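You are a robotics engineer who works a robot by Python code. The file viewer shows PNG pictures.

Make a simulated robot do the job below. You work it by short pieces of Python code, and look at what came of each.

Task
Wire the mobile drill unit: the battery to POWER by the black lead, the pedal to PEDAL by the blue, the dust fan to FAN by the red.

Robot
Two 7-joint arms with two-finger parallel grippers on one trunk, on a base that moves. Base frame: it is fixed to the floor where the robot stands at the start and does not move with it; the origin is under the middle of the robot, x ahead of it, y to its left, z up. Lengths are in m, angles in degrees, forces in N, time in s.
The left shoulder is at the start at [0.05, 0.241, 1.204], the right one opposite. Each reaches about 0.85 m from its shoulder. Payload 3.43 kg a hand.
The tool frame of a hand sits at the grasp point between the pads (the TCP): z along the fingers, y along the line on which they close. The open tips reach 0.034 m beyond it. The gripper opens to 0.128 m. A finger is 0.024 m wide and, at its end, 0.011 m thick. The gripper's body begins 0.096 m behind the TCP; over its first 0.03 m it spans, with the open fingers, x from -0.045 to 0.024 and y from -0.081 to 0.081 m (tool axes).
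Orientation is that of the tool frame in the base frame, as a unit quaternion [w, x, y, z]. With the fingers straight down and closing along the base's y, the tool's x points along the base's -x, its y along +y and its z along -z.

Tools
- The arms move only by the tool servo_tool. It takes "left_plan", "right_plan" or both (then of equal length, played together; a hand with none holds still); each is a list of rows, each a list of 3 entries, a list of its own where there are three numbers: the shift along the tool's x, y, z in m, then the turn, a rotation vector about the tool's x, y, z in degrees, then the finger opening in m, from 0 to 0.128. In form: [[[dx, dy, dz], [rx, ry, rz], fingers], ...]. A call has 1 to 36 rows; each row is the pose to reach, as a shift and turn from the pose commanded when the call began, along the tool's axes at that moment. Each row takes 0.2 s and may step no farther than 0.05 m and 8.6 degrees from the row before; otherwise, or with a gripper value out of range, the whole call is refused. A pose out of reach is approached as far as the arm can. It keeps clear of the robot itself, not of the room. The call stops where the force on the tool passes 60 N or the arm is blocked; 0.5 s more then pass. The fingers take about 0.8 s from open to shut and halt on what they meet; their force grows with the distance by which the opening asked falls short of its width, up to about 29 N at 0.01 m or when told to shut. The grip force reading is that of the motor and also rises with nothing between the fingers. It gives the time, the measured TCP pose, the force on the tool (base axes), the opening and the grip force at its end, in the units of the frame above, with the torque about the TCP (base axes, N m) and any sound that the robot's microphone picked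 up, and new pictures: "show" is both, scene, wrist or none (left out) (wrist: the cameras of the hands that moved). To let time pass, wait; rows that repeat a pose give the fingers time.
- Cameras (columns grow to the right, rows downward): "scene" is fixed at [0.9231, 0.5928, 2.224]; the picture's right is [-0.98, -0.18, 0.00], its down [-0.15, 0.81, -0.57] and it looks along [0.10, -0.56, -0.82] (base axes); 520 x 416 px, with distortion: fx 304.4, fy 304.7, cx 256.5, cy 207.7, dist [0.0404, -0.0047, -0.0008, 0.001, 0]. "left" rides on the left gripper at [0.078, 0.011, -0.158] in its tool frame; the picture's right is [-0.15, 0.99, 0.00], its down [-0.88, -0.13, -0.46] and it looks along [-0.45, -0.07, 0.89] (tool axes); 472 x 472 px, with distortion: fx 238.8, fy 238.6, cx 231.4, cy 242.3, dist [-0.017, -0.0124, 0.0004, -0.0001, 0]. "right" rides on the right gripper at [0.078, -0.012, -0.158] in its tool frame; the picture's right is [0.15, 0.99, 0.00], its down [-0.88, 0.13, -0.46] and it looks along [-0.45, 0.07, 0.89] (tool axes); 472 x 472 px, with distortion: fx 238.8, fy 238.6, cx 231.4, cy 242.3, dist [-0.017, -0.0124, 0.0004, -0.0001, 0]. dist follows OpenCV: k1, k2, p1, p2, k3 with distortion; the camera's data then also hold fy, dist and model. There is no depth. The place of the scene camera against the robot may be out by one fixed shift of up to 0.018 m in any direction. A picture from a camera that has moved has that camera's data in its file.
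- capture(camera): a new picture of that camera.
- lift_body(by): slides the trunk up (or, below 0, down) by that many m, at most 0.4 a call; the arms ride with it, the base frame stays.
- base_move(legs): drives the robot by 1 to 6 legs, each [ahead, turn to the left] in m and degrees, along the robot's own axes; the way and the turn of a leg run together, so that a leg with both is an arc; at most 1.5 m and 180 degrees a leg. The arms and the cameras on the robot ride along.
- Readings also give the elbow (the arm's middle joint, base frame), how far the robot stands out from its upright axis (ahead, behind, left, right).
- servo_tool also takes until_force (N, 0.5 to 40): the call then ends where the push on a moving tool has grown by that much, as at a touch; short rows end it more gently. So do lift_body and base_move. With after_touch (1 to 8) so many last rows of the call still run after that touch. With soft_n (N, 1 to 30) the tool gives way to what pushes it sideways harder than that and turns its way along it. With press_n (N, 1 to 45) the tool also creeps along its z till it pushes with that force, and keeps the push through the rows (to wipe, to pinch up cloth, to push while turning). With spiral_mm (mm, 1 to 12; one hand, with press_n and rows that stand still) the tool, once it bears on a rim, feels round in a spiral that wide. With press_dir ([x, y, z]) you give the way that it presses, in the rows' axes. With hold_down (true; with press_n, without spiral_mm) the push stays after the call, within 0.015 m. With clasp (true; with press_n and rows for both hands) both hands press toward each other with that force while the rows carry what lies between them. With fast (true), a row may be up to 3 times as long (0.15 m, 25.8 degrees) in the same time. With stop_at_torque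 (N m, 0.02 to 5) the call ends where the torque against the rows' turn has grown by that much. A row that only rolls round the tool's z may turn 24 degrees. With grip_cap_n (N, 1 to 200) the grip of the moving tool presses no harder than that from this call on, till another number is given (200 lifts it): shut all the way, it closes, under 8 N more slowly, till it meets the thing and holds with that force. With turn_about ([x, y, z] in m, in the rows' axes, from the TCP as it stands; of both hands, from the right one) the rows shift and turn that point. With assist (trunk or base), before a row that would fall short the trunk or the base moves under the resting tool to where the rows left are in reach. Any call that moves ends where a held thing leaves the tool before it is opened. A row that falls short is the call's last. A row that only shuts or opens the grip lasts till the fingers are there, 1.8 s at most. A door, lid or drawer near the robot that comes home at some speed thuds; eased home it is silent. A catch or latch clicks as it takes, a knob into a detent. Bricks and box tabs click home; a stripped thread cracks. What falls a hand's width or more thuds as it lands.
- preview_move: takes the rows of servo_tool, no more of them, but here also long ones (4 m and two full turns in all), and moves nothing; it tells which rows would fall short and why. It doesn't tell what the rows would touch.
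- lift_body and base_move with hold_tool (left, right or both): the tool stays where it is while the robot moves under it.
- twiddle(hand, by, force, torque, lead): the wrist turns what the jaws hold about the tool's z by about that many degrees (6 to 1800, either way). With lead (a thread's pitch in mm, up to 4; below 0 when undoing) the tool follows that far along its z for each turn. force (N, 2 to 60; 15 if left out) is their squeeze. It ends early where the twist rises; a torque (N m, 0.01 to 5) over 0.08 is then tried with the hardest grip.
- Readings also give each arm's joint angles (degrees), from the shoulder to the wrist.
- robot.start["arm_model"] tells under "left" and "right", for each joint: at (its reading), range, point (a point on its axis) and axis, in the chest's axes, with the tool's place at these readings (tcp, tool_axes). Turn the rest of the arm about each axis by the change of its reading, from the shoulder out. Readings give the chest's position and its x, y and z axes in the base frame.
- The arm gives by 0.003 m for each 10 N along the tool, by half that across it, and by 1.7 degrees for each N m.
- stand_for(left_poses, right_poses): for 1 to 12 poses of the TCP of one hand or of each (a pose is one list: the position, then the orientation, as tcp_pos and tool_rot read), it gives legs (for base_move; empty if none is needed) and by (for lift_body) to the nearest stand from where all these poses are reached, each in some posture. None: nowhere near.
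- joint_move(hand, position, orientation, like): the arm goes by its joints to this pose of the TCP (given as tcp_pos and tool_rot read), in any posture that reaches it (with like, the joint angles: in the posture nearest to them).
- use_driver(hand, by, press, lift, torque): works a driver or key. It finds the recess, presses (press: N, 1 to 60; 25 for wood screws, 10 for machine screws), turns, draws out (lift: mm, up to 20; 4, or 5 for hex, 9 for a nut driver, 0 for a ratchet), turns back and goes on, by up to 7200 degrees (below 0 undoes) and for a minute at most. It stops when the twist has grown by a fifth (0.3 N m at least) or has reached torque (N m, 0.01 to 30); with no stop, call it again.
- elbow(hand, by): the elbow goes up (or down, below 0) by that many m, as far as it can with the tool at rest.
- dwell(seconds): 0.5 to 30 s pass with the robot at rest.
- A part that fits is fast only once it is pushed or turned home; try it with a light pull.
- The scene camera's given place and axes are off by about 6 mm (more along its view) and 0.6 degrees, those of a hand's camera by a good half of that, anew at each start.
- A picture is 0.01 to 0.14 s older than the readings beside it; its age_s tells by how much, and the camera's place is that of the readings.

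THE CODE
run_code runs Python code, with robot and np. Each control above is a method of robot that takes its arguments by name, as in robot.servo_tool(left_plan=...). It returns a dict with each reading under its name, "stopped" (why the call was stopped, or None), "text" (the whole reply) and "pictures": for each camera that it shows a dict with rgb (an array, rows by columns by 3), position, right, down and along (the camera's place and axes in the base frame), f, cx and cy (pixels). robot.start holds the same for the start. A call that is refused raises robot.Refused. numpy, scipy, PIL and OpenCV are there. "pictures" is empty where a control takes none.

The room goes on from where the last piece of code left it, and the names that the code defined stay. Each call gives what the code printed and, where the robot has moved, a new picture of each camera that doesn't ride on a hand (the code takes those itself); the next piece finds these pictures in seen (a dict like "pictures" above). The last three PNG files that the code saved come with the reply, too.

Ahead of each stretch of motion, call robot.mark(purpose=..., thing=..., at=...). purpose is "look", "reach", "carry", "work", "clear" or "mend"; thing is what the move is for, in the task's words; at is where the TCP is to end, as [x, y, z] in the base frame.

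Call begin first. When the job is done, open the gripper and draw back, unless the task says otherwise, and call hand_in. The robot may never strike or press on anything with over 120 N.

Request:
begin()

```text
The code runs in /workdir/runs/start0.
clock: 0.0
left_tcp_pos: [0.4217, 0.1279, 1.1441]
left_tool_rot: [0.0, 0.0, 1.0, 0.0]
left_wrist_force: [-0.9, 0.1, -1.0]
left_wrist_torque: [-0.02, -0.01, 0.02]
left_gripper_width: 0.128
left_finger_force: 0.1
left_joint angles: [106.9, 32.3, -78.9, 98.9, -72.1, 107.0, -109.2]
left_elbow: [0.311, 0.3897, 1.2892]
right_tcp_pos: [0.326, -0.1798, 1.1068]
right_tool_rot: [0.0, 0.0, 1.0, 0.0]
right_wrist_force: [0.2, 0.5, -0.2]
right_wrist_torque: [0.02, 0.02, 0.02]
right_gripper_width: 0.128
right_finger_force: 0.1
right_joint angles: [90.7, 45.3, -60.5, 125.5, -71.0, 113.7, -95.7]
right_elbow: [0.2799, -0.4485, 1.2165]
trunk travel left (down, up): [-0.375, 0.026]
robot x, y, heading: [0.0027, 0.0006, -0.3]
stands out: [0.467, 0.28, 0.454, 0.518]
chest position: [0.0007, -0.0006, 1.2041]
chest axes: [[1.0, 0.0, 0.0], [0.0, 1.0, 0.0], [0.0, 0.0, 1.0]]
at 0 s; pictures: scene
```

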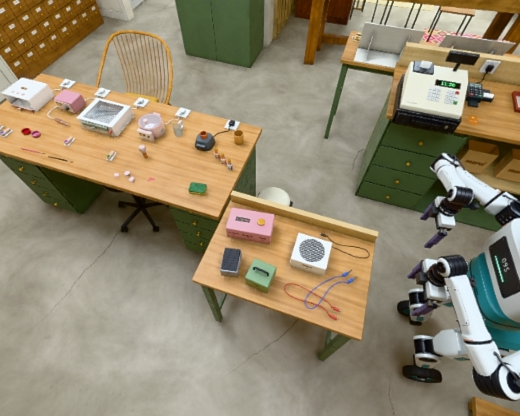

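```python
import cv2, json
from PIL import Image
print(robot.start.keys())
for k,v in robot.start.items():
    if k not in ('pictures',): print(k, v)
p=robot.start['pictures']
print({k:{kk:(vv if kk!='rgb' else vv.shape) for kk,vv in v.items()} for k,v in p.items()})
s=p['scene']['rgb']
crop=s[185:365,180:390]
Image.fromarray(cv2.resize(crop,None,fx=5,fy=5,interpolation=cv2.INTER_CUBIC)).save('a.png')
L=robot.capture(camera='left'); R=robot.capture(camera='right')
print(L.keys())
```

```text
dict_keys(['stopped', 'text', 'clock', 'left_tcp_pos', 'left_tool_rot', 'left_wrist_force', 'left_wrist_torque', 'left_gripper_width', 'left_finger_force', 'left_joint angles', 'left_elbow', 'right_tcp_pos', 'right_tool_rot', 'right_wrist_force', 'right_wrist_torque', 'right_gripper_width', 'right_finger_force', 'right_joint angles', 'right_elbow', 'trunk travel left (down, up)', 'robot x, y, heading', 'stands out', 'chest position', 'chest axes', 'pictures', 'arm_model'])
stopped None
text clock: 0.0
left_tcp_pos: [0.4217, 0.1279, 1.1441]
left_tool_rot: [0.0, 0.0, 1.0, 0.0]
left_wrist_force: [-0.9, 0.1, -1.0]
left_wrist_torque: [-0.02, -0.01, 0.02]
left_gripper_width: 0.128
left_finger_force: 0.1
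left_joint angles: [106.9, 32.3, -78.9, 98.9, -72.1, 107.0, -109.2]
left_elbow: [0.311, 0.3897, 1.2892]
right_tcp_pos: [0.326, -0.1798, 1.1068]
right_tool_rot: [0.0, 0.0, 1.0, 0.0]
right_wrist_force: [0.2, 0.5, -0.2]
right_wrist_torque: [0.02, 0.02, 0.02]
right_gripper_width: 0.128
right_finger_force: 0.1
right_joint angles: [90.7, 45.3, -60.5, 125.5, -71.0, 113.7, -95.7]
right_elbow: [0.2799, -0.4485, 1.2165]
trunk travel left (down, up): [-0.375, 0.026]
robot x, y, heading: [0.0027, 0.0006, -0.3]
stands out: [0.467, 0.28, 0.454, 0.518]
chest position: [0.0007, -0.0006, 1.2041]
chest axes: [[1.0, 0.0, 0.0], [0.0, 1.0, 0.0], [0.0, 0.0, 1.0]]
clock 0.0
left_tcp_pos [0.4217, 0.1279, 1.1441]
left_tool_rot [0.0, 0.0, 1.0, 0.0]
left_wrist_force [-0.9, 0.1, -1.0]
left_wrist_torque [-0.02, -0.01, 0.02]
left_gripper_width 0.128
left_finger_force 0.1
left_joint angles [106.9, 32.3, -78.9, 98.9, -72.1, 107.0, -109.2]
left_elbow [0.311, 0.3897, 1.2892]
right_tcp_pos [0.326, -0.1798, 1.1068]
right_tool_rot [0.0, 0.0, 1.0, 0.0]
right_wrist_force [0.2, 0.5, -0.2]
right_wrist_torque [0.02, 0.02, 0.02]
right_gripper_width 0.128
right_finger_force 0.1
right_joint angles [90.7, 45.3, -60.5, 125.5, -71.0, 113.7, -95.7]
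right_elbow [0.2799, -0.4485, 1.2165]
trunk travel left (down, up) [-0.375, 0.026]
robot x, y, heading [0.0027, 0.0006, -0.3]
stands out [0.467, 0.28, 0.454, 0.518]
chest position [0.0007, -0.0006, 1.2041]
chest axes [[1.0, 0.0, 0.0], [0.0, 1.0, 0.0], [0.0, 0.0, 1.0]]
arm_model {'left': {'at': [106.86, 32.27, -78.94, 98.94, -72.12, 107.03, -109.22], 'range': [[-66.0, 170.0], [-23.0, 147.0], [-147.0, 147.0], [2.0, 144.0], [-164.0, 164.0], [-115.0, 115.0], [-172.0, 172.0]], 'point': [[0.05, 0.1768, 0.0], [0.05, 0.2412, 0.0], [0.1253, 0.2908, 0.0228], [0.3098, 0.3901, 0.0828], [0.3573, 0.3114, 0.1168], [0.4215, 0.1272, 0.1767], [0.4216, 0.1272, 0.1217]], 'axis': [[0.0, -1.0, 0.0], [-0.2901, 0.0, 0.957], [-0.8092, -0.5339, -0.2453], [0.3827, -0.1622, -0.9095], [-0.3146, 0.9028, -0.2934], [0.9442, 0.3294, 0.0011], [-0.0012, 0.0001, 1.0]], 'slides': [False, False, False, False, False, False, False], 'tcp': [0.4218, 0.1272, -0.0593], 'tool_axes': [[-1.0, -0.0002, -0.0012], [-0.0002, 1.0, -0.0001], [0.0012, -0.0001, -1.0]]}, 'right': {'at': [90.74, 45.28, -60.54, 125.47, -71.05, 113.67, -95.67], 'range': [[-66.0, 170.0], [-23.0, 147.0], [-147.0, 147.0], [2.0, 144.0], [-164.0, 164.0], [-115.0, 115.0], [-172.0, 172.0]], 'point': [[0.05, -0.1767, 0.0], [0.05, -0.2411, 0.0], [0.1154, -0.3072, 0.0009], [0.2804, -0.4492, 0.0128], [0.3076, -0.3661, 0.0573], [0.326, -0.1802, 0.1393], [0.326, -0.1802, 0.0843]], 'axis': [[0.0, -1.0, 0.0], [0.013, 0.0, -0.9999], [0.7036, -0.7106, 0.0091], [-0.3607, -0.346, 0.8661], [0.0904, 0.9113, 0.4017], [-0.9951, 0.0987, 0.0], [0.0, 0.0004, -1.0]], 'slides': [False, False, False, False, False, False, False], 'tcp': [0.326, -0.1802, -0.0967], 'tool_axes': [[-1.0, -0.0001, 0.0], [-0.0001, 1.0, 0.0004], [0.0, 0.0004, -1.0]]}}
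{'scene': {'position': array([0.9231, 0.5928, 2.224 ]), 'right': array([-0.9834, -0.1812,  0.    ]), 'down': array([-0.1494,  0.8108, -0.5659]), 'along': array([ 0.1026, -0.5566, -0.8245]), 'f': 304.4, 'cx': 256.5, 'cy': 207.7, 'fy': 304.7, 'dist': array([ 0.0404, -0.0047, -0.0008,  0.001 ,  0.    ]), 'model': 'radial', 'age_s': 0.024, 'rgb': (416, 520, 3)}, 'right': {'position': array([ 0.2487, -0.191 ,  1.2643]), 'right': array([-1.461e-01,  9.893e-01,  8.000e-04]), 'down': array([0.8809, 0.1298, 0.4551]), 'along': array([ 0.4501,  0.0672, -0.8905]), 'f': 238.8, 'cx': 231.4, 'cy': 242.3, 'fy': 238.6, 'dist': array([-0.017 , -0.0124,  0.0004, -0.0001,  0.    ]), 'model': 'radial', 'age_s': 0.04, 'rgb': (472, 472, 3)}, 'left': {'position': array([0.3435, 0.1384, 1.3014]), 'right': array([1.461e-01, 9.892e-01, 9.000e-04]), 'down': array([ 0.8804, -0.1305,  0.4559]), 'along': array([ 0.4511, -0.0659, -0.8901]), 'f': 238.8, 'cx': 231.4, 'cy': 242.3, 'fy': 238.6, 'dist': array([-0.017 , -0.0124,  0.0004, -0.0001,  0.    ]), 'model': 'radial', 'age_s': 0.051, 'rgb': (472, 472, 3)}}
dict_keys(['stopped', 'text', 'taken', 'pictures'])
at 0 s; pictures: a.png
```

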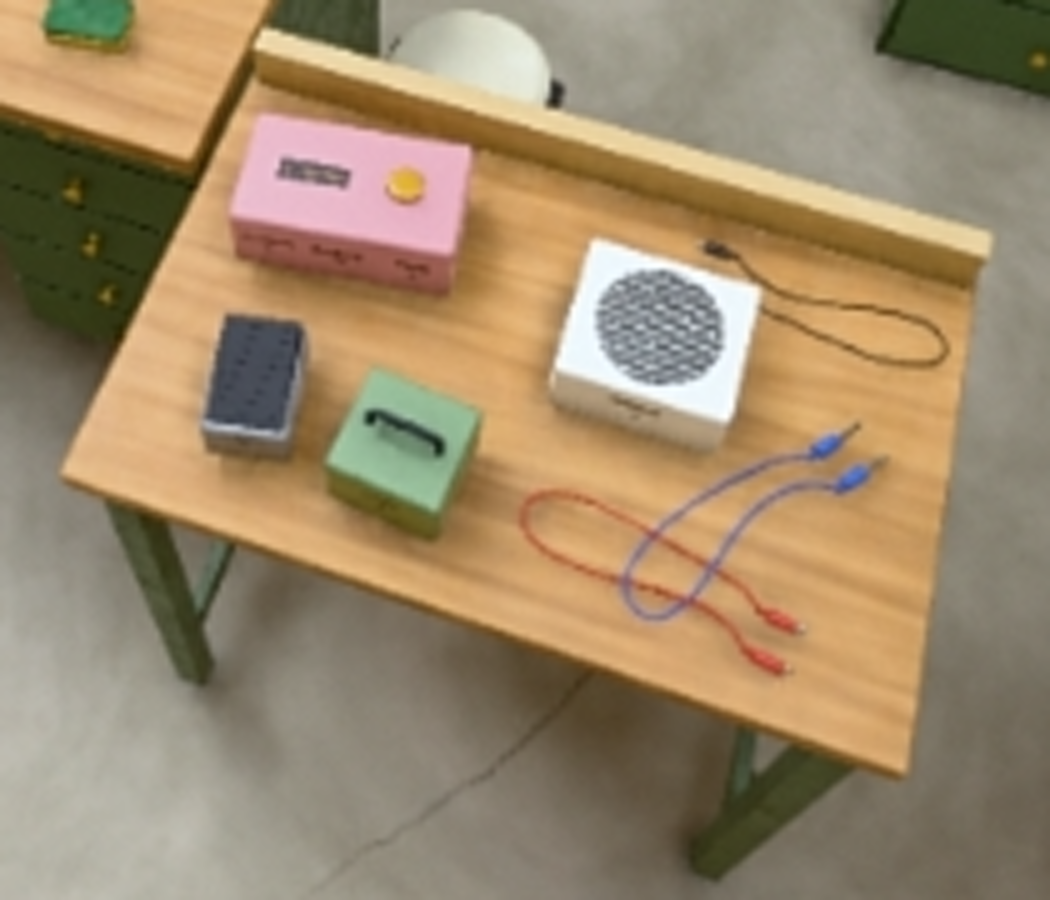

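```python
def up(p,name,box=None,k=2):
    im=p['rgb']
    if box is not None:
        x0,y0,x1,y1=box; im=im[y0:y1,x0:x1]
    Image.fromarray(cv2.resize(im,None,fx=k,fy=k,interpolation=cv2.INTER_CUBIC)).save(name)
up(L['pictures']['left'],'l.png'); up(R['pictures']['right'],'r.png')
up(p['scene'],'s.png',k=2.5)
def ray(p,u,v):
    K=np.array([[p['f'],0,p['cx']],[0,p['fy'],p['cy']],[0,0,1]])
    x,y=cv2.undistortPoints(np.array([[[u,v]]],float),K,np.array(p['dist'],float))[0,0]
    d=x*p['right']+y*p['down']+p['along']
    return np.array(p['position']),d/np.linalg.norm(d)
def onz(p,u,v,z):
    o,d=ray(p,u,v); return o+d*(z-o[2])/d[2]
def proj(p,X):
    X=np.atleast_2d(X)-p['position']
    c=np.stack([X@p['right'],X@p['down'],X@p['along']],1)
    K=np.array([[p['f'],0,p['cx']],[0,p['fy'],p['cy']],[0,0,1]])
    return cv2.projectPoints(c,np.zeros(3),np.zeros(3),K,np.array(p['dist'],float))[0][:,0]
S0=p['scene']
for z in (0.7,0.75,0.8):
    print(z,[onz(S0,180+u/5,185+v/5,z).round(3) for u,v in [(63,472),(905,770),(975,285),(255,85)]])
print(onz(S0,180+200/5,185+680/5,0),onz(S0,180+705/5,185+875/5,0))
```

```text
0.7 [array([1.358, 0.07 , 0.7  ]), array([0.502, 0.203, 0.7  ]), array([ 0.418, -0.327,  0.7  ]), array([ 1.275, -0.449,  0.7  ])]
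0.75 [array([1.344, 0.087, 0.75 ]), array([0.516, 0.216, 0.75 ]), array([ 0.435, -0.297,  0.75 ]), array([ 1.263, -0.415,  0.75 ])]
0.8 [array([1.33 , 0.104, 0.8  ]), array([0.53 , 0.229, 0.8  ]), array([ 0.451, -0.267,  0.8  ]), array([ 1.252, -0.381,  0.8  ])]
[1.27753738 0.08747061 0.        ] [0.56636643 0.20326306 0.        ]
at 0 s; pictures: l.png, r.png, s.png
```

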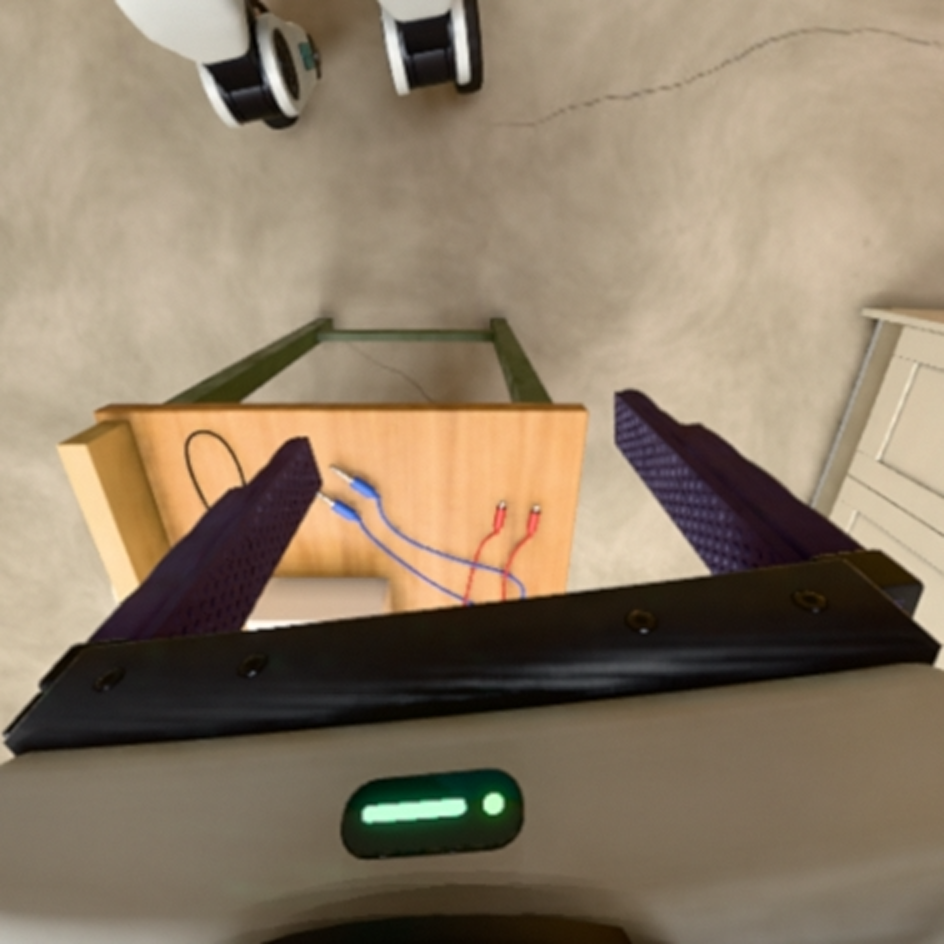

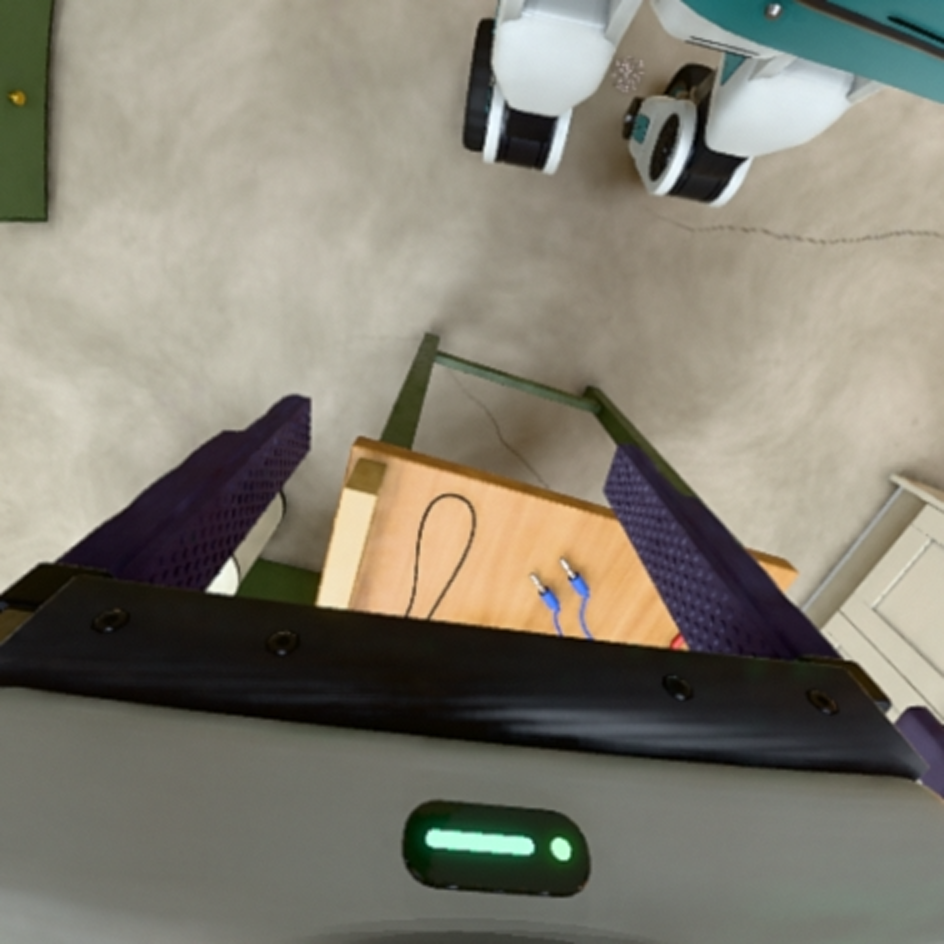

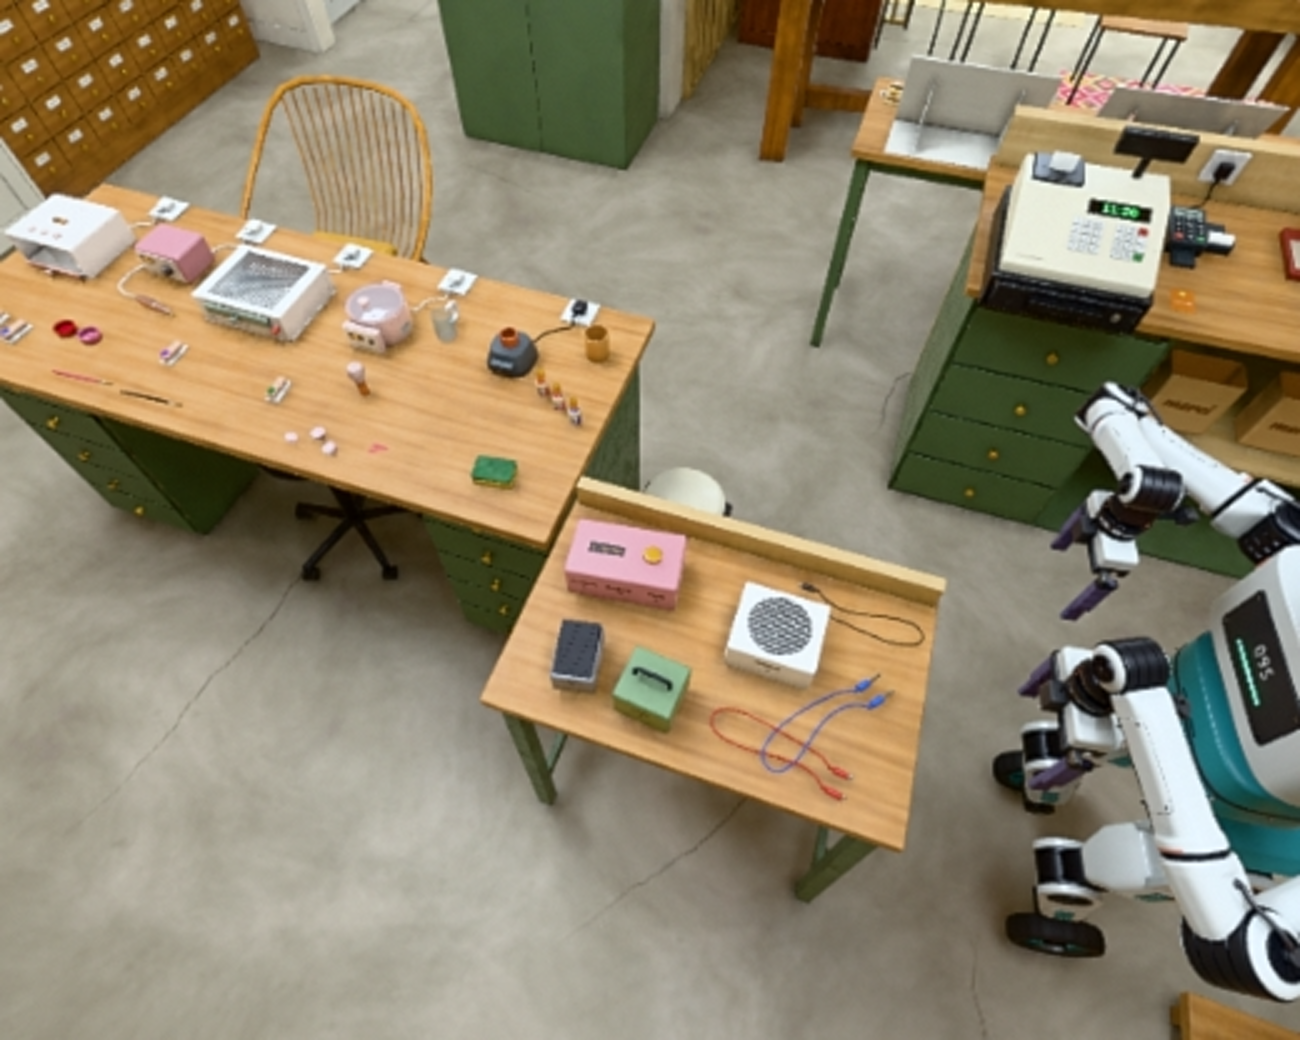

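```python
L0=L['pictures']['left'];R0=R['pictures']['right']
def tri(obs):
    A=np.zeros((3,3));b=np.zeros(3);rs=[]
    for p_,u,v in obs:
        o,d=ray(p_,u,v);M=np.eye(3)-np.outer(d,d);A+=M;b+=M@o;rs.append((o,M))
    X=np.linalg.solve(A,b)
    return X,[round(float(np.linalg.norm(M@(X-o))),4) for o,M in rs]
def c(u,v,x0=0,y0=0,k=2): return (x0+(u+.5)/k-.5,y0+(v+.5)/k-.5)
print(tri([(S0,*c(905,770,180,185,5)),(L0,*c(585,410)),(R0,*c(797,572))]))
print(tri([(S0,*c(853,479,180,185,5)),(L0,*c(364,488)),(R0,*c(579,585))]))
print(tri([(S0,*c(827,446,180,185,5)),(L0,*c(346,512)),(R0,*c(550,600))]))
print(tri([(S0,*c(780,620,180,185,5)),(L0,*c(500,517))]))
print(tri([(S0,*c(767,659,180,185,5)),(L0,*c(533,521))]))
# many frames for denoise
fr=[robot.capture(camera='scene')['pictures']['scene']['rgb'].astype(float) for i in range(8)]
m=np.mean(fr,0).astype(np.uint8)
S0a=dict(S0);S0a['rgb']=m
up(S0a,'a.png',(210,195,300,300),11)
up(S0a,'b.png',(275,215,385,330),9)
up(L0,'l.png',(140,215,290,315),7)
```

```text
(array([0.5277649 , 0.23910612, 0.81986622]), [0.0111, 0.0094, 0.0044])
(array([ 0.57795758, -0.01131235,  0.82642675]), [0.0087, 0.0065, 0.0042])
(array([ 0.60386895, -0.03938068,  0.82764464]), [0.0084, 0.006, 0.0039])
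(array([0.64166797, 0.13193648, 0.8164515 ]), [0.0081, 0.0081])
(array([0.65186213, 0.16971532, 0.81889542]), [0.0085, 0.0085])
at 0 s; pictures: a.png, b.png, l.png
```

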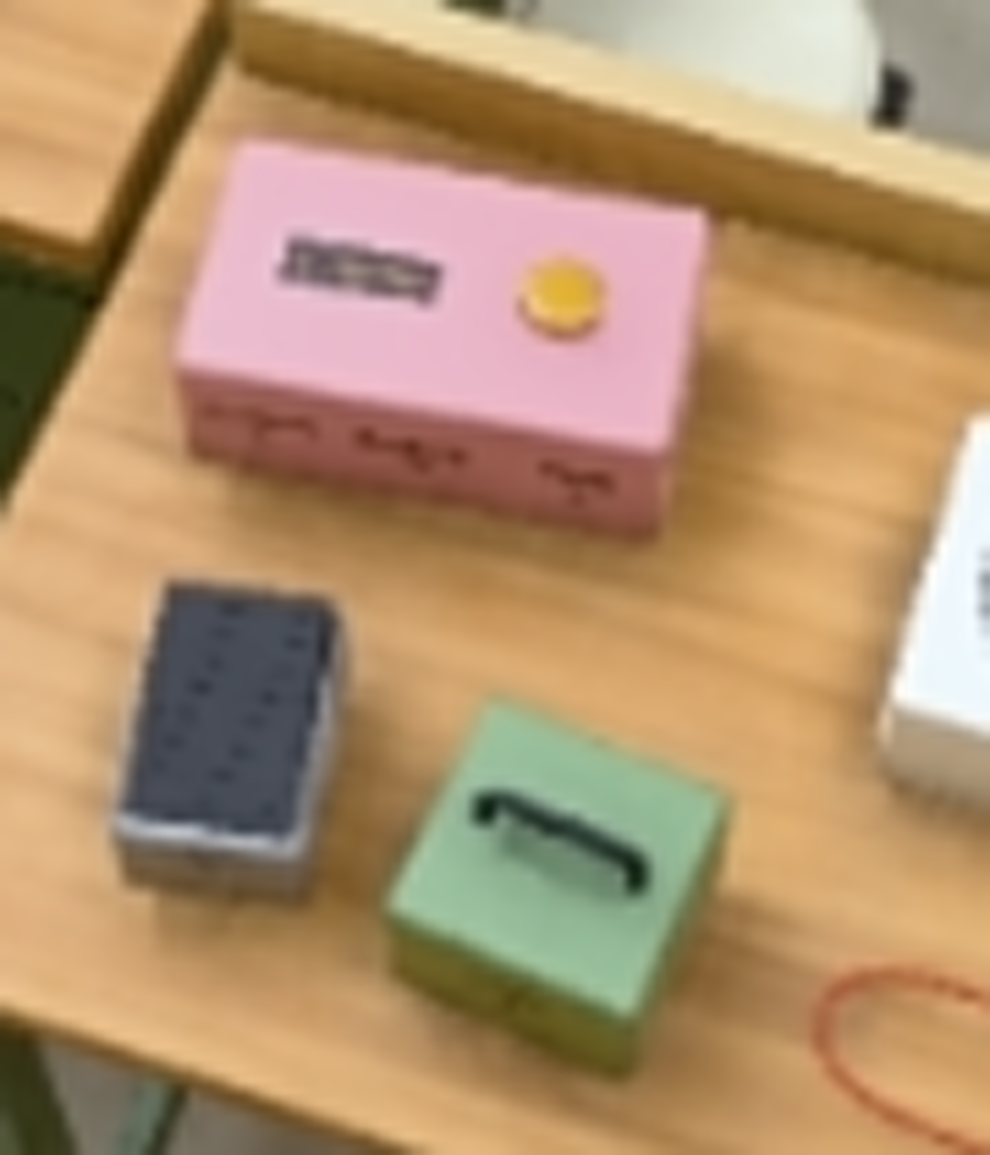

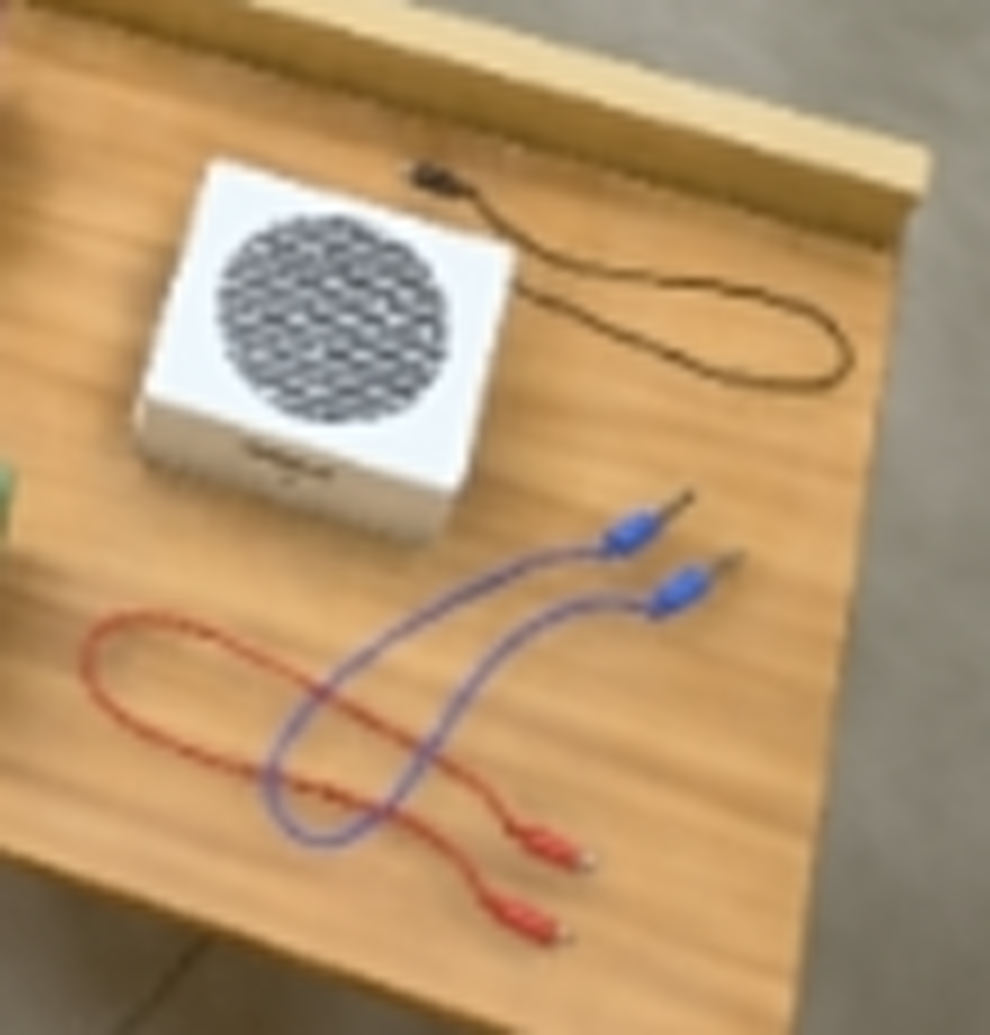

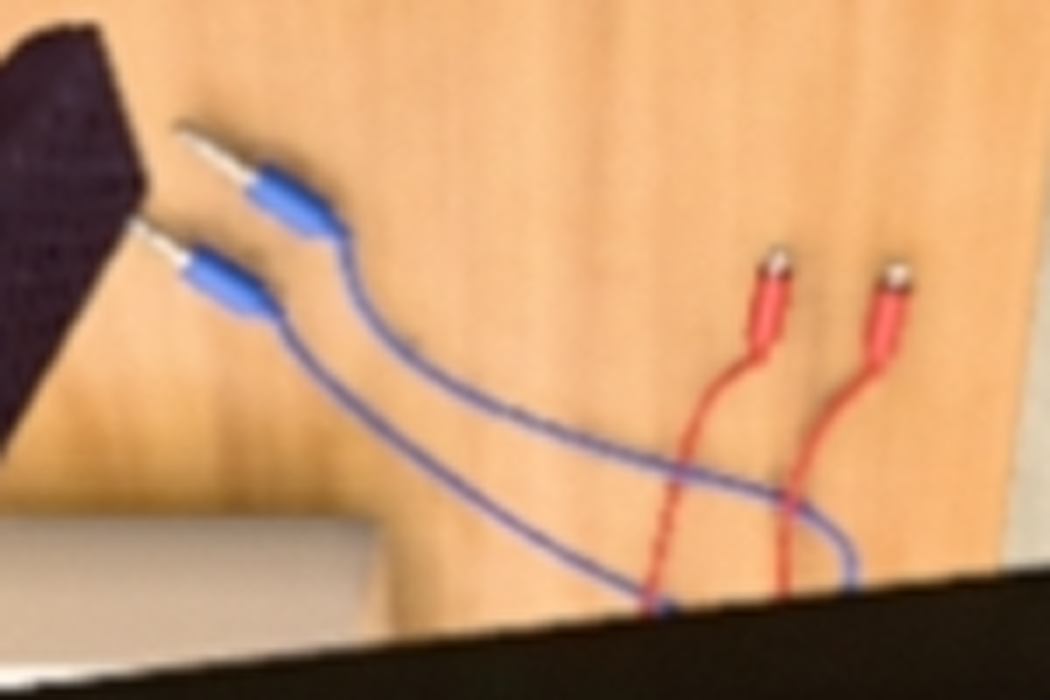

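```python
np.set_printoptions(precision=4,suppress=True)
print('cab L',onz(L0,*c(865,314),0),onz(L0,*c(812,525),0),onz(L0,*c(880,322),0))
print('cab R',onz(R0,*c(893,480),0),onz(R0,*c(800,608),0))
print('wood',onz(S0,472,398,0.45),onz(S0,472,398,0.75))
for uv in [(0,415),(130,415),(260,415),(390,415),(519,415)]: print('floor',uv,onz(S0,*uv,0))
print('wheels',onz(S0,403,374,0.08),onz(S0,441,378,0.08),onz(S0,398,308,0.08))
A=lambda u,v:c(u,v,210,195,11); B=lambda u,v:c(u,v,275,215,9)
zt=0.82
def hgt(bot,top):
    b=onz(S0,*bot,zt); zs=np.linspace(zt,zt+.15,151)
    e=[np.linalg.norm(onz(S0,*top,z)[:2]-b[:2]) for z in zs]; return b, zs[np.argmin(e)]-zt
print('pink',hgt(A(190,458),A(178,365)),hgt(A(657,543),A(667,452)))
print('pedal',hgt(A(125,885),A(117,828)),hgt(A(300,897),A(305,850)))
print('batt',hgt(A(395,978),A(388,912)),hgt(A(625,1080),A(635,1018)))
print('fan',hgt(B(138,448),B(143,392)),hgt(B(432,548),B(455,490)))
for n,pts,h in [('pink',[A(178,365),A(667,452),A(708,212),A(240,142)],.075),('pedal',[A(117,828),A(305,850),A(345,600),A(167,580)],.05),('batt',[A(388,912),A(635,1018),A(732,795),A(495,698)],.07),('fan',[B(143,392),B(455,490),B(517,250),B(217,158)],.07)]:
    print(n,[onz(S0,*q,zt+h)[:2] for q in pts])
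for n,q in dict(k1=B(435,180),k1t=B(402,172),b1=B(632,533),b1t=B(692,493),b2=B(683,590),b2t=B(742,552),r1=B(555,850),r1t=B(597,864),r2=B(530,922),r2t=B(575,938)).items(): print(n,onz(S0,*q,zt+.007))
for n,pts in dict(black=[B(460,187),B(500,230),B(560,265),B(640,277),B(740,285),B(820,315),B(850,355),B(820,385),B(750,383),B(660,350),B(520,290)],blue=[B(605,550),B(540,562),B(420,620),B(320,690),B(268,780),B(290,835),B(330,845),B(390,805),B(430,750),B(490,660),B(570,605),B(650,607)],red=[B(520,835),B(480,785),B(320,690),B(220,632),B(150,618),B(88,660),B(130,720),B(270,778),B(390,812),B(450,855),B(495,908)]).items():
    P=np.array([onz(S0,*q,zt) for q in pts]); print(n,np.linalg.norm(np.diff(P,axis=0),axis=1).sum())
```

```text
cab L [0.655 1.167 0.   ] [1.3126 1.1403 0.    ] [0.6814 1.2134 0.    ]
cab R [0.6803 1.1898 0.    ] [1.1922 1.1344 0.    ]
wood [-0.0834  0.3054  0.45  ] [0.0868 0.354  0.75  ]
floor (0, 415) [2.4198 0.8235 0.    ]
floor (130, 415) [1.6704 0.6999 0.    ]
floor (260, 415) [0.908  0.5643 0.    ]
floor (390, 415) [0.1496 0.4175 0.    ]
floor (519, 415) [-0.5837  0.2663  0.    ]
wheels [0.0843 0.198  0.08  ] [-0.1364  0.1749  0.08  ] [ 0.079  -0.2064  0.08  ]
pink (array([ 1.2184, -0.1484,  0.82  ]), np.float64(0.08599999999999997)) (array([ 0.9918, -0.1439,  0.82  ]), np.float64(0.08700000000000008))
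pedal (array([1.1959, 0.0653, 0.82  ]), np.float64(0.061000000000000054)) (array([1.1189, 0.0568, 0.82  ]), np.float64(0.051000000000000045))
batt (array([1.0703, 0.0853, 0.82  ]), np.float64(0.07599999999999996)) (array([0.965 , 0.1113, 0.82  ]), np.float64(0.07500000000000007))
fan (array([ 0.8736, -0.0506,  0.82  ]), np.float64(0.07000000000000006)) (array([ 0.7118, -0.0223,  0.82  ]), np.float64(0.07599999999999996))
pink [array([ 1.2195, -0.1552]), array([ 0.9909, -0.1509]), array([ 0.9921, -0.2828]), array([ 1.2197, -0.2818])]
pedal [array([1.196 , 0.0597]), array([1.1144, 0.0549]), array([ 1.1224, -0.064 ]), array([ 1.2033, -0.0593])]
batt [array([1.0716, 0.0833]), array([0.9631, 0.1093]), array([0.9381, 0.0057]), array([ 1.0456, -0.0201])]
fan [array([ 0.8773, -0.0507]), array([ 0.7125, -0.0255]), array([ 0.6869, -0.172 ]), array([ 0.8535, -0.1998])]
k1 [ 0.7243 -0.2456  0.827 ]
k1t [ 0.7434 -0.2475  0.827 ]
b1 [ 0.6085 -0.0475  0.827 ]
b1t [ 0.5772 -0.0766  0.827 ]
b2 [ 0.5817 -0.0203  0.827 ]
b2t [ 0.5511 -0.0475  0.827 ]
r1 [0.6436 0.1289 0.827 ]
r1t [0.6229 0.1319 0.827 ]
r2 [0.6546 0.1664 0.827 ]
r2t [0.6328 0.1699 0.827 ]
black 0.44360381745866273
blue 0.5178683875786183
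red 0.49856141670800125
at 0 s; pictures: none, as the robot has not moved
```

```python
from scipy.spatial.transform import Rotation as Ro, Slerp
from scipy.optimize import least_squares
AM=robot.start['arm_model']
def fk(hand,q,all=False):
    m=AM[hand]; Rm=np.eye(3); t=np.zeros(3); pts=[]
    for i in range(7):
        pt=np.array(m['point'][i]); ax=np.array(m['axis'][i]); ax=ax/np.linalg.norm(ax)
        pts.append(Rm@pt+t)
        Ri=Ro.from_rotvec(ax*np.radians(q[i]-m['at'][i])).as_matrix()
        t=t+Rm@(pt-Ri@pt); Rm=Rm@Ri
    P=Rm@np.array(m['tcp'])+t; Rt=Rm@np.array(m['tool_axes']).T
    return (P,Rt,pts) if all else (P,Rt)
def Rz(a): return Ro.from_euler('z',a,degrees=True).as_matrix()
def toolR(yaw,tilt=0):
    # -x of the tool points along yaw; tilt>0 leans the fingers forward
    return Rz(yaw)@Ro.from_euler('y',-tilt,degrees=True).as_matrix()@np.diag([-1.,1,-1])
def quat(Rm):
    q=Ro.from_matrix(Rm).as_quat(); return [float(q[3]),float(q[0]),float(q[1]),float(q[2])]
def mat(q): return Ro.from_quat([q[1],q[2],q[3],q[0]]).as_matrix()
def ik(hand,P,Rt,base,cz,q0):
    Pb=Rz(-base[2])@(np.array(P)-[base[0],base[1],cz]); Rb=Rz(-base[2])@Rt
    rg=np.array(AM[hand]['range'])
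    def f(q):
        a,b=fk(hand,q); return np.r_[(a-Pb)*100,Ro.from_matrix(b@Rb.T).as_rotvec()*20,(q-q0)*0.001]
    r=least_squares(f,np.clip(q0,rg[:,0]+4,rg[:,1]-4),bounds=(rg[:,0]+3,rg[:,1]-3),max_nfev=60)
    return r.x,np.linalg.norm(r.fun[:6])
T=dict(kA=([0.72,-0.245,0.856],-5),kB=([0.72,-0.205,0.856],-5),uL=([1.18,-0.125,0.89],-89),uR=([1.025,-0.125,0.89],-89),bat=([1.03,0.15,0.885],-103),ped=([1.155,0.12,0.88],-87),fan=([0.8,0.0,0.885],-99),blue=([0.585,-0.02,0.856],-137),red=([0.655,0.166,0.856],171))
for base in [(1.03,0.47,-60),(1.0,0.48,-45),(1.06,0.43,-75),(0.95,0.5,-35)]:
    print(base, 'sh',np.array(base[:2])+(Rz(base[2])@[0.05,-0.241,0])[:2])
    for n,(P,y) in T.items():
        q,e=ik('right',P,toolR(y),base,1.2,np.array([50,40,-50,90,-60,70,-60.]))
        print('  ',n,q.round(0),round(e,2))
print(robot.stand_for(right_poses=[list(P)+quat(toolR(y)) for P,y in T.values()])['text'])
print(proj(L0,[[-0.083,0.305,0.45],[0.087,0.354,0.75],[-0.2,0.27,0.24]]),onz(L0,471,0,0),onz(L0,350,0,0))
up(S0a,'a.png',(380,280,520,416),6)
```

```text
(1.03, 0.47, -60) sh [0.8463 0.3062]
   kA [ 104.   73. -144.   92. -132.   45. -169.] 14.18
   kB [ 106.   75. -144.   99. -131.   52. -169.] 13.58
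   uL [  79.   21.  -83.   59. -101.   87. -113.] 0.0
   uR [  69.   49.  -73.   86. -104.   90. -115.] 0.0
   bat [  56.   47.  -75.  138. -113.  100.  -51.] 0.0
   ped [  69.   27.  -83.  113. -109.   94.  -69.] 0.0
   fan [  41.   99.  -62.  124.  -96.   69. -113.] 0.0
   blue [  43.  113.  -83.   98.  -75.   51. -122.] 0.0
   red [  44.  134. -103.  137. -105.   35.  -44.] 0.0
(1.0, 0.48, -45) sh [0.8649 0.2742]
   kA [ -63.  130.  -36.   60. -161.  -50. -110.] 0.01
   kB [ -54.  132.  -42.   74. -161.  -42. -114.] 0.0
   uL [  73.   42.  -76.   73. -103.   89. -106.] 0.0
   uR [  57.   68.  -62.   96. -102.   89. -110.] 0.0
   bat [  76.   60.  -97.  141. -106.   85.  -40.] 1.34
   ped [  63.   41.  -76.  120. -110.   96.  -62.] 0.0
   fan [  42.  119.  -78.  130.  -93.   53. -112.] 0.0
   blue [  53.  128. -105.  101.  -70.   44. -127.] 0.0
   red [  40.  144. -122.  137. -109.   20.  -42.] 0.0
(1.06, 0.43, -75) sh [0.8402 0.3193]
   kA [ 103.   56. -144.   92. -130.   40. -169.] 13.75
   kB [ 105.   58. -144.   99. -129.   46. -169.] 13.02
   uL [  80.    4.  -87.   53.  -99.   86. -117.] 0.0
   uR [  75.   32.  -80.   82. -103.   90. -117.] 0.0
   bat [  62.   34.  -83.  136. -113.  100.  -54.] 0.0
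   ped [  72.   12.  -89.  110. -107.   93.  -71.] 0.0
   fan [  46.   79.  -59.  122. -102.   84. -115.] 0.0
   blue [  39.   98.  -65.   96.  -86.   64. -119.] 0.0
   red [  41.  122.  -89.  136. -105.   44.  -45.] 0.0
(0.95, 0.5, -35) sh [0.8527 0.2739]
   kA [ -56.  123.  -44.   61. -161.  -49. -109.] 0.0
   kB [ -47.  126.  -51.   75. -161.  -41. -112.] 0.0
   uL [  71.   49.  -72.   71. -103.   89. -106.] 0.0
   uR [  52.   76.  -58.   95.  -99.   86. -109.] 0.0
   bat [  65.   68.  -84.  141. -108.   87.  -39.] 0.74
   ped [  61.   48.  -72.  118. -109.   95.  -62.] 0.0
   fan [  43.  125.  -83.  131.  -91.   48. -108.] 0.0
   blue [  57.  136. -112.  103.  -70.   43. -125.] 0.0
   red [  36.  144. -129.  139. -129.   12.  -17.] 0.0
legs: [[0.0, 28.6], [0.9397, 0.0], [0.0, -28.6]]
by: -0.3
[[271.3306 -65.9206]
 [335.9307 -58.7211]
 [247.0937 -66.7774]] [-0.0393  1.272   0.    ] [-0.0478  0.6968  0.    ]
at 0 s; pictures: scene, a.png
```

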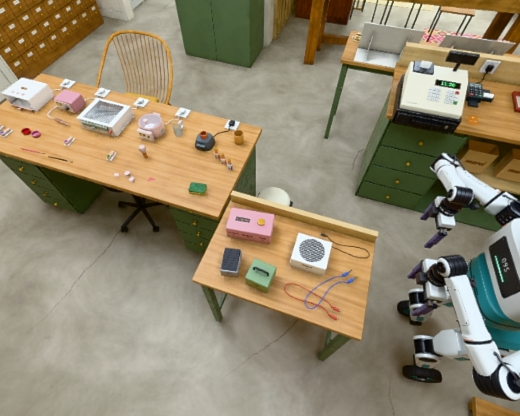

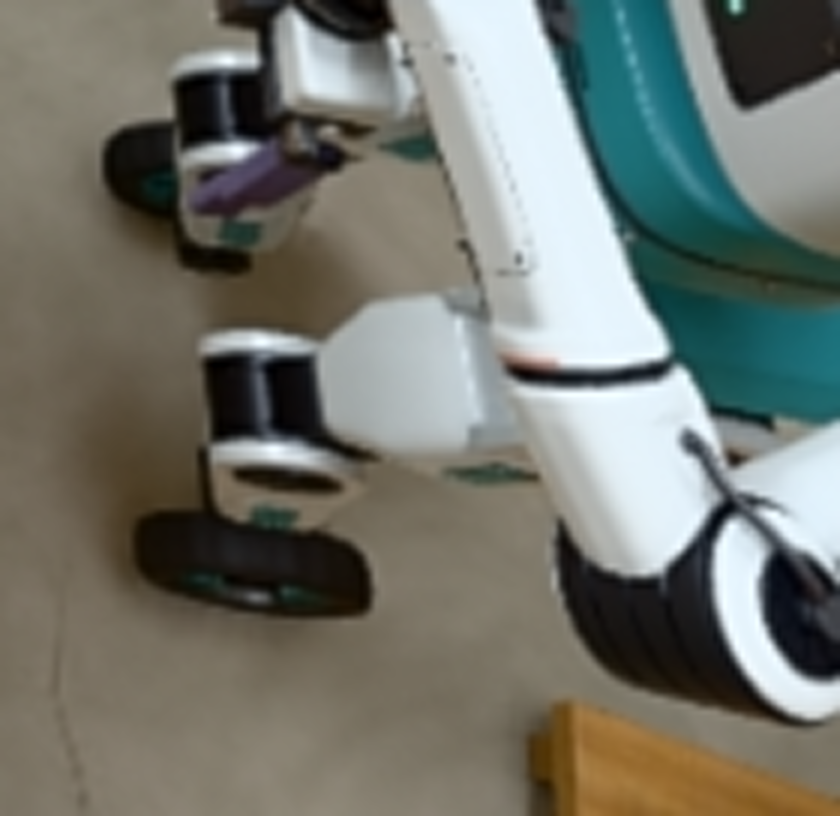

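```python
print('Lknee',tri([(L0,*c(430,70)),(R0,*c(700,180)),(S0,*c(245,395,380,280,6))]))
print('foot',onz(L0,*c(322,338),0),onz(L0,*c(497,338),0),'stretcher',tri([(L0,*c(335,335)),(R0,*c(440,358))]))
print('corners',onz(L0,*c(585,410),.82),onz(L0,*c(97,412),.82),onz(R0,*c(797,572),.82),onz(R0,*c(352,445),.82))
for z in (0.7,0.8,0.9,1.0): print('belly',z,onz(R0,*c(830,62),z),onz(R0,*c(700,8),z))
qL=np.array(AM['left']['at']);qR=np.array(AM['right']['at'])
for base in [(0.2,-0.04,-20),(0.22,-0.03,-15),(0.24,-0.03,-15),(0.22,-0.05,-25)]:
    print(base)
    for h,P,q0 in [('left',[0.72,-0.207,0.856],qL),('left',[0.70,-0.2,0.96],qL),('right',[0.72,-0.245,0.856],qR)]:
        q,e=ik(h,P,toolR(-6),base,1.2,q0); print('  ',h,q.round(0),round(e,2))
for base in [(1.02,0.45,-96),(1.0,0.45,-99),(1.0,0.45,-90)]:
    print(base)
    for h,n,q0 in [('left','uL',qL),('left','uR',qL),('right','bat',qR),('right','blue',qR),('right','red',qR),('right','fan',qR)]:
        q,e=ik(h,T[n][0],toolR(T[n][1]),base,1.2,q0); print('  ',h,n,q.round(0),round(e,2))
```

```text
Lknee (array([0.1275, 0.1235, 0.4791]), [0.0026, 0.01, 0.0122])
foot [ 0.5141 -0.2644  0.    ] [0.5826 0.1944 0.    ] stretcher (array([ 0.5058, -0.2082,  0.0761]), [0.004, 0.004])
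corners [0.5185 0.2421 0.82  ] [ 0.4436 -0.2701  0.82  ] [0.5292 0.2451 0.82  ] [ 0.4448 -0.2745  0.82  ]
belly 0.7 [0.0356 0.1304 0.7   ] [ 0.0213 -0.0071  0.7   ]
belly 0.8 [0.0734 0.0734 0.8   ] [ 0.0616 -0.0397  0.8   ]
belly 0.9 [0.1111 0.0165 0.9   ] [ 0.1019 -0.0723  0.9   ]
belly 1.0 [ 0.1489 -0.0405  1.    ] [ 0.1422 -0.1049  1.    ]
(0.2, -0.04, -20)
   left [  81.    5.  -96.   58.  -94.   79. -112.] 0.0
   left [  91.    9.  -92.   70.  -89.   89. -106.] 0.0
   right [  77.    2.  -88.   51. -101.   83. -144.] 0.0
(0.22, -0.03, -15)
   left [  81.   -5.  -97.   52.  -93.   79. -114.] 0.0
   left [  91.    0.  -92.   65.  -88.   88. -107.] 0.0
   right [  75.   16.  -86.   69. -103.   85. -136.] 0.0
(0.24, -0.03, -15)
   left [  81.   -3.  -97.   58.  -94.   79. -109.] 0.0
   left [  91.    1.  -92.   70.  -88.   88. -102.] 0.0
   right [  74.   19.  -86.   76. -104.   85. -132.] 0.0
(0.22, -0.05, -25)
   left [  81.   16.  -96.   74.  -96.   79. -102.] 0.0
   left [ 90.  20. -91.  84. -90.  89. -97.] 0.0
   right [  77.   -4.  -89.   51. -102.   83. -144.] 0.0
(1.02, 0.45, -96)
   left uL [  84.   34.  -94.   74.  -93.   82. -132.] 0.0
   left uR [  84.    9.  -95.   57.  -92.   82. -125.] 0.0
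   right bat [  70.    6.  -88.  110. -109.   96.  -71.] 0.0
   right blue [  69.   55.  -77.   79. -101.   83. -116.] 0.0
   right red [  60.   80.  -81.  128. -107.   77.  -37.] 0.0
   right fan [  73.   38.  -81.   97. -104.   90. -119.] 0.0
(1.0, 0.45, -99)
   left uL [  84.   42.  -94.   79.  -93.   81. -132.] 0.0
   left uR [  84.   18.  -94.   66.  -93.   82. -122.] 0.0
   right bat [  71.   -0.  -90.  104. -108.   95.  -72.] 0.0
   right blue [  70.   49.  -78.   78. -102.   84. -114.] 0.0
   right red [  58.   72.  -78.  127. -109.   82.  -35.] 0.0
   right fan [  74.   31.  -82.   93. -104.   90. -118.] 0.0
(1.0, 0.45, -90)
   left uL [  84.   26.  -94.   66.  -92.   82. -138.] 0.0
   left uR [  84.    2.  -95.   49.  -91.   82. -132.] 0.0
   right bat [  70.    8.  -88.  111. -109.   97.  -66.] 0.0
   right blue [  66.   64.  -77.   88. -100.   81. -110.] 0.0
   right red [  62.   87.  -86.  133. -109.   74.  -32.] 0.0
   right fan [  71.   44.  -80.  103. -104.   90. -113.] 0.0
at 0 s; pictures: none, as the robot has not moved
```

```python
robot.mark(purpose='reach',thing='black lead',at=[0.72,-0.207,0.856])
st=robot.base_move(legs=[[0.21,-20]])
print(st['text'])
def cap(h,n=1):
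    ps=[robot.capture(camera=h)['pictures'][h] for i in range(n)]
    p_=dict(ps[-1]); p_['rgb']=np.mean([q['rgb'].astype(float) for q in ps],0).round().astype(np.uint8); return p_
L1=cap('left',4);R1=cap('right',4)
up(L1,'l.png');up(R1,'r.png')
```

```text
clock: 1.9
left_tcp_pos: [0.6397, -0.0659, 1.1446]
left_tool_rot: [0.001, 0.179, 0.984, -0.001]
left_wrist_force: [0.4, 0.7, -0.5]
left_wrist_torque: [-0.02, -0.02, 0.01]
left_gripper_width: 0.128
left_finger_force: 0.2
left_joint angles: [106.9, 32.3, -78.9, 99.0, -72.1, 107.1, -109.2]
left_elbow: [0.6301, 0.219, 1.2862]
right_tcp_pos: [0.4424, -0.3199, 1.1067]
right_tool_rot: [0.0, 0.179, 0.984, 0.0]
right_wrist_force: [-0.3, -0.2, 0.3]
right_wrist_torque: [0.02, -0.01, 0.0]
right_gripper_width: 0.128
right_finger_force: 0.0
right_joint angles: [90.7, 45.3, -60.5, 125.4, -71.1, 113.7, -95.7]
right_elbow: [0.3022, -0.5554, 1.2163]
trunk travel left (down, up): [-0.375, 0.026]
robot x, y, heading: [0.1987, -0.0362, -21.0]
stands out: [0.467, 0.28, 0.454, 0.518]
chest position: [0.2011, -0.0373, 1.2038]
chest axes: [[0.9356, -0.353, -0.0005], [0.353, 0.9356, 0.0002], [0.0004, -0.0003, 1.0]]
at 2 s; pictures: scene, l.png, r.png
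```

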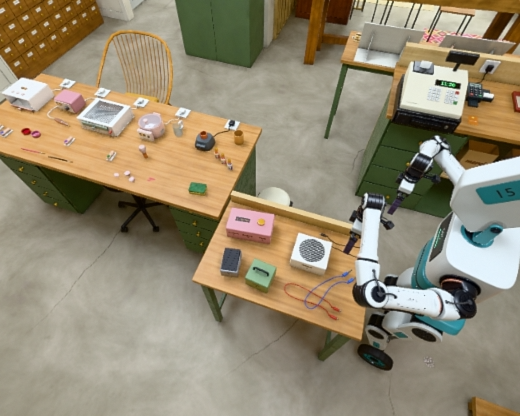

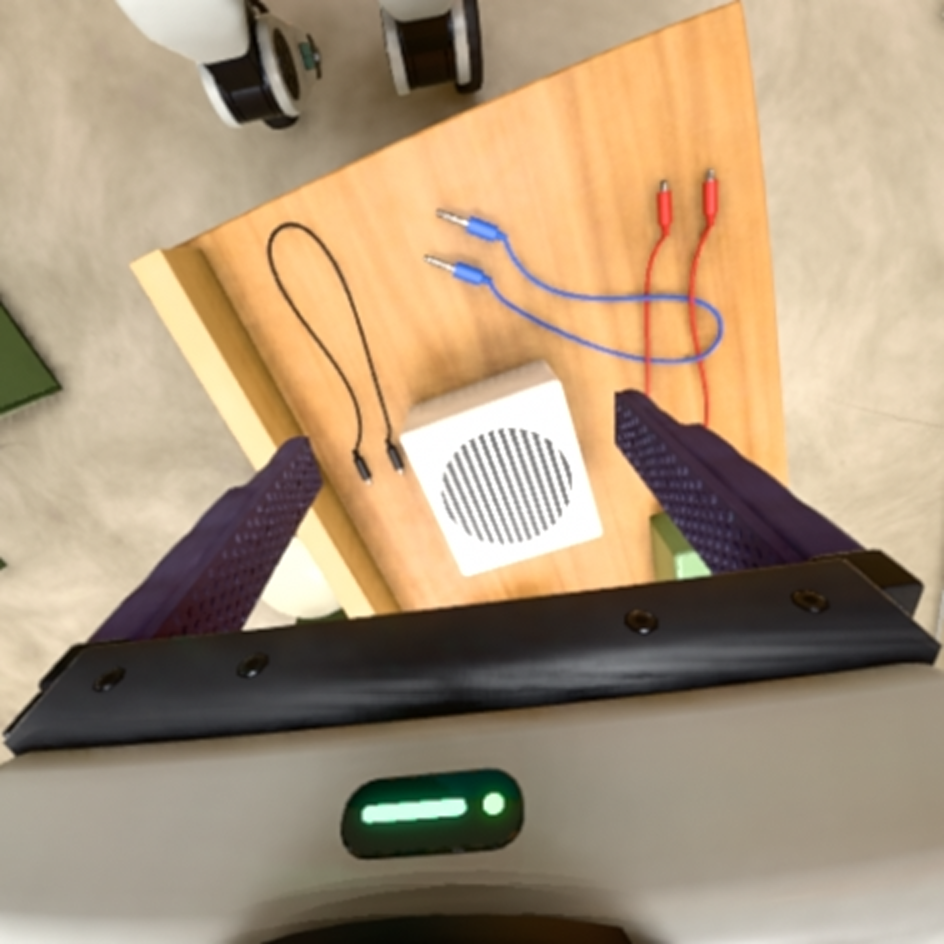

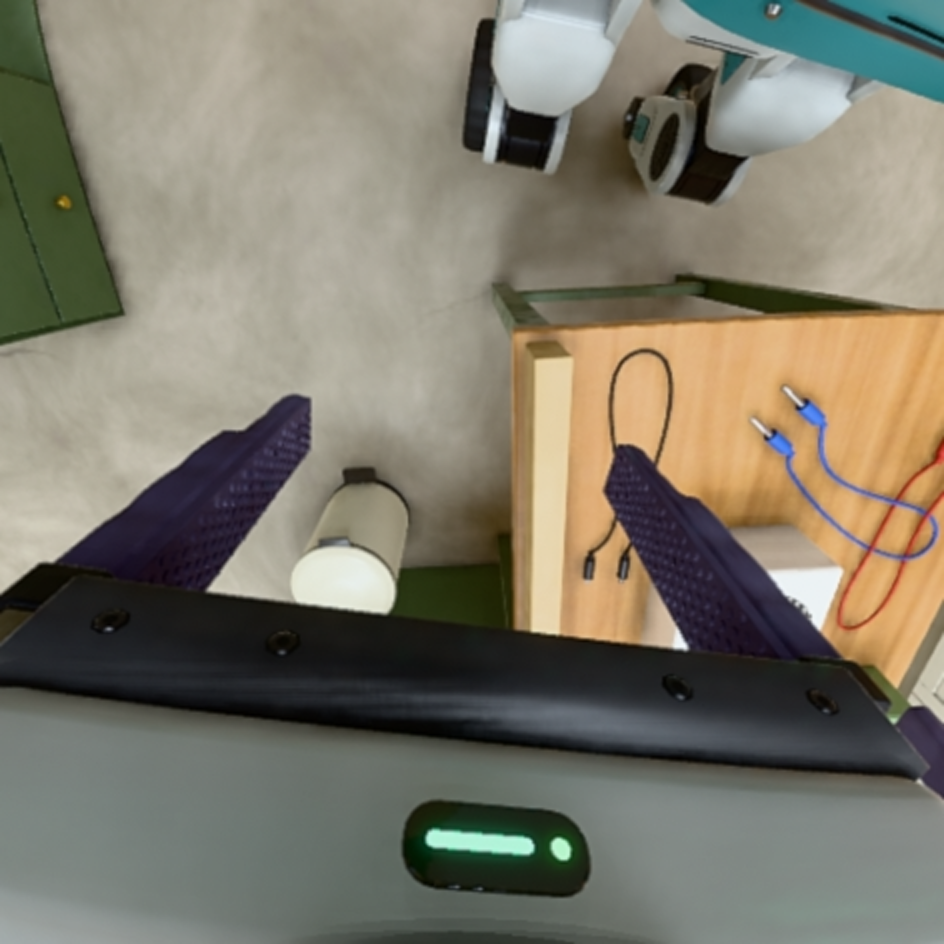

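```python
up(L1,'l.png',(160,170,310,300),7);up(R1,'r.png',(270,240,360,330),10);up(L1,'a.png',(200,70,380,200),6)
```

```text
at 2 s; pictures: l.png, r.png, a.png
```

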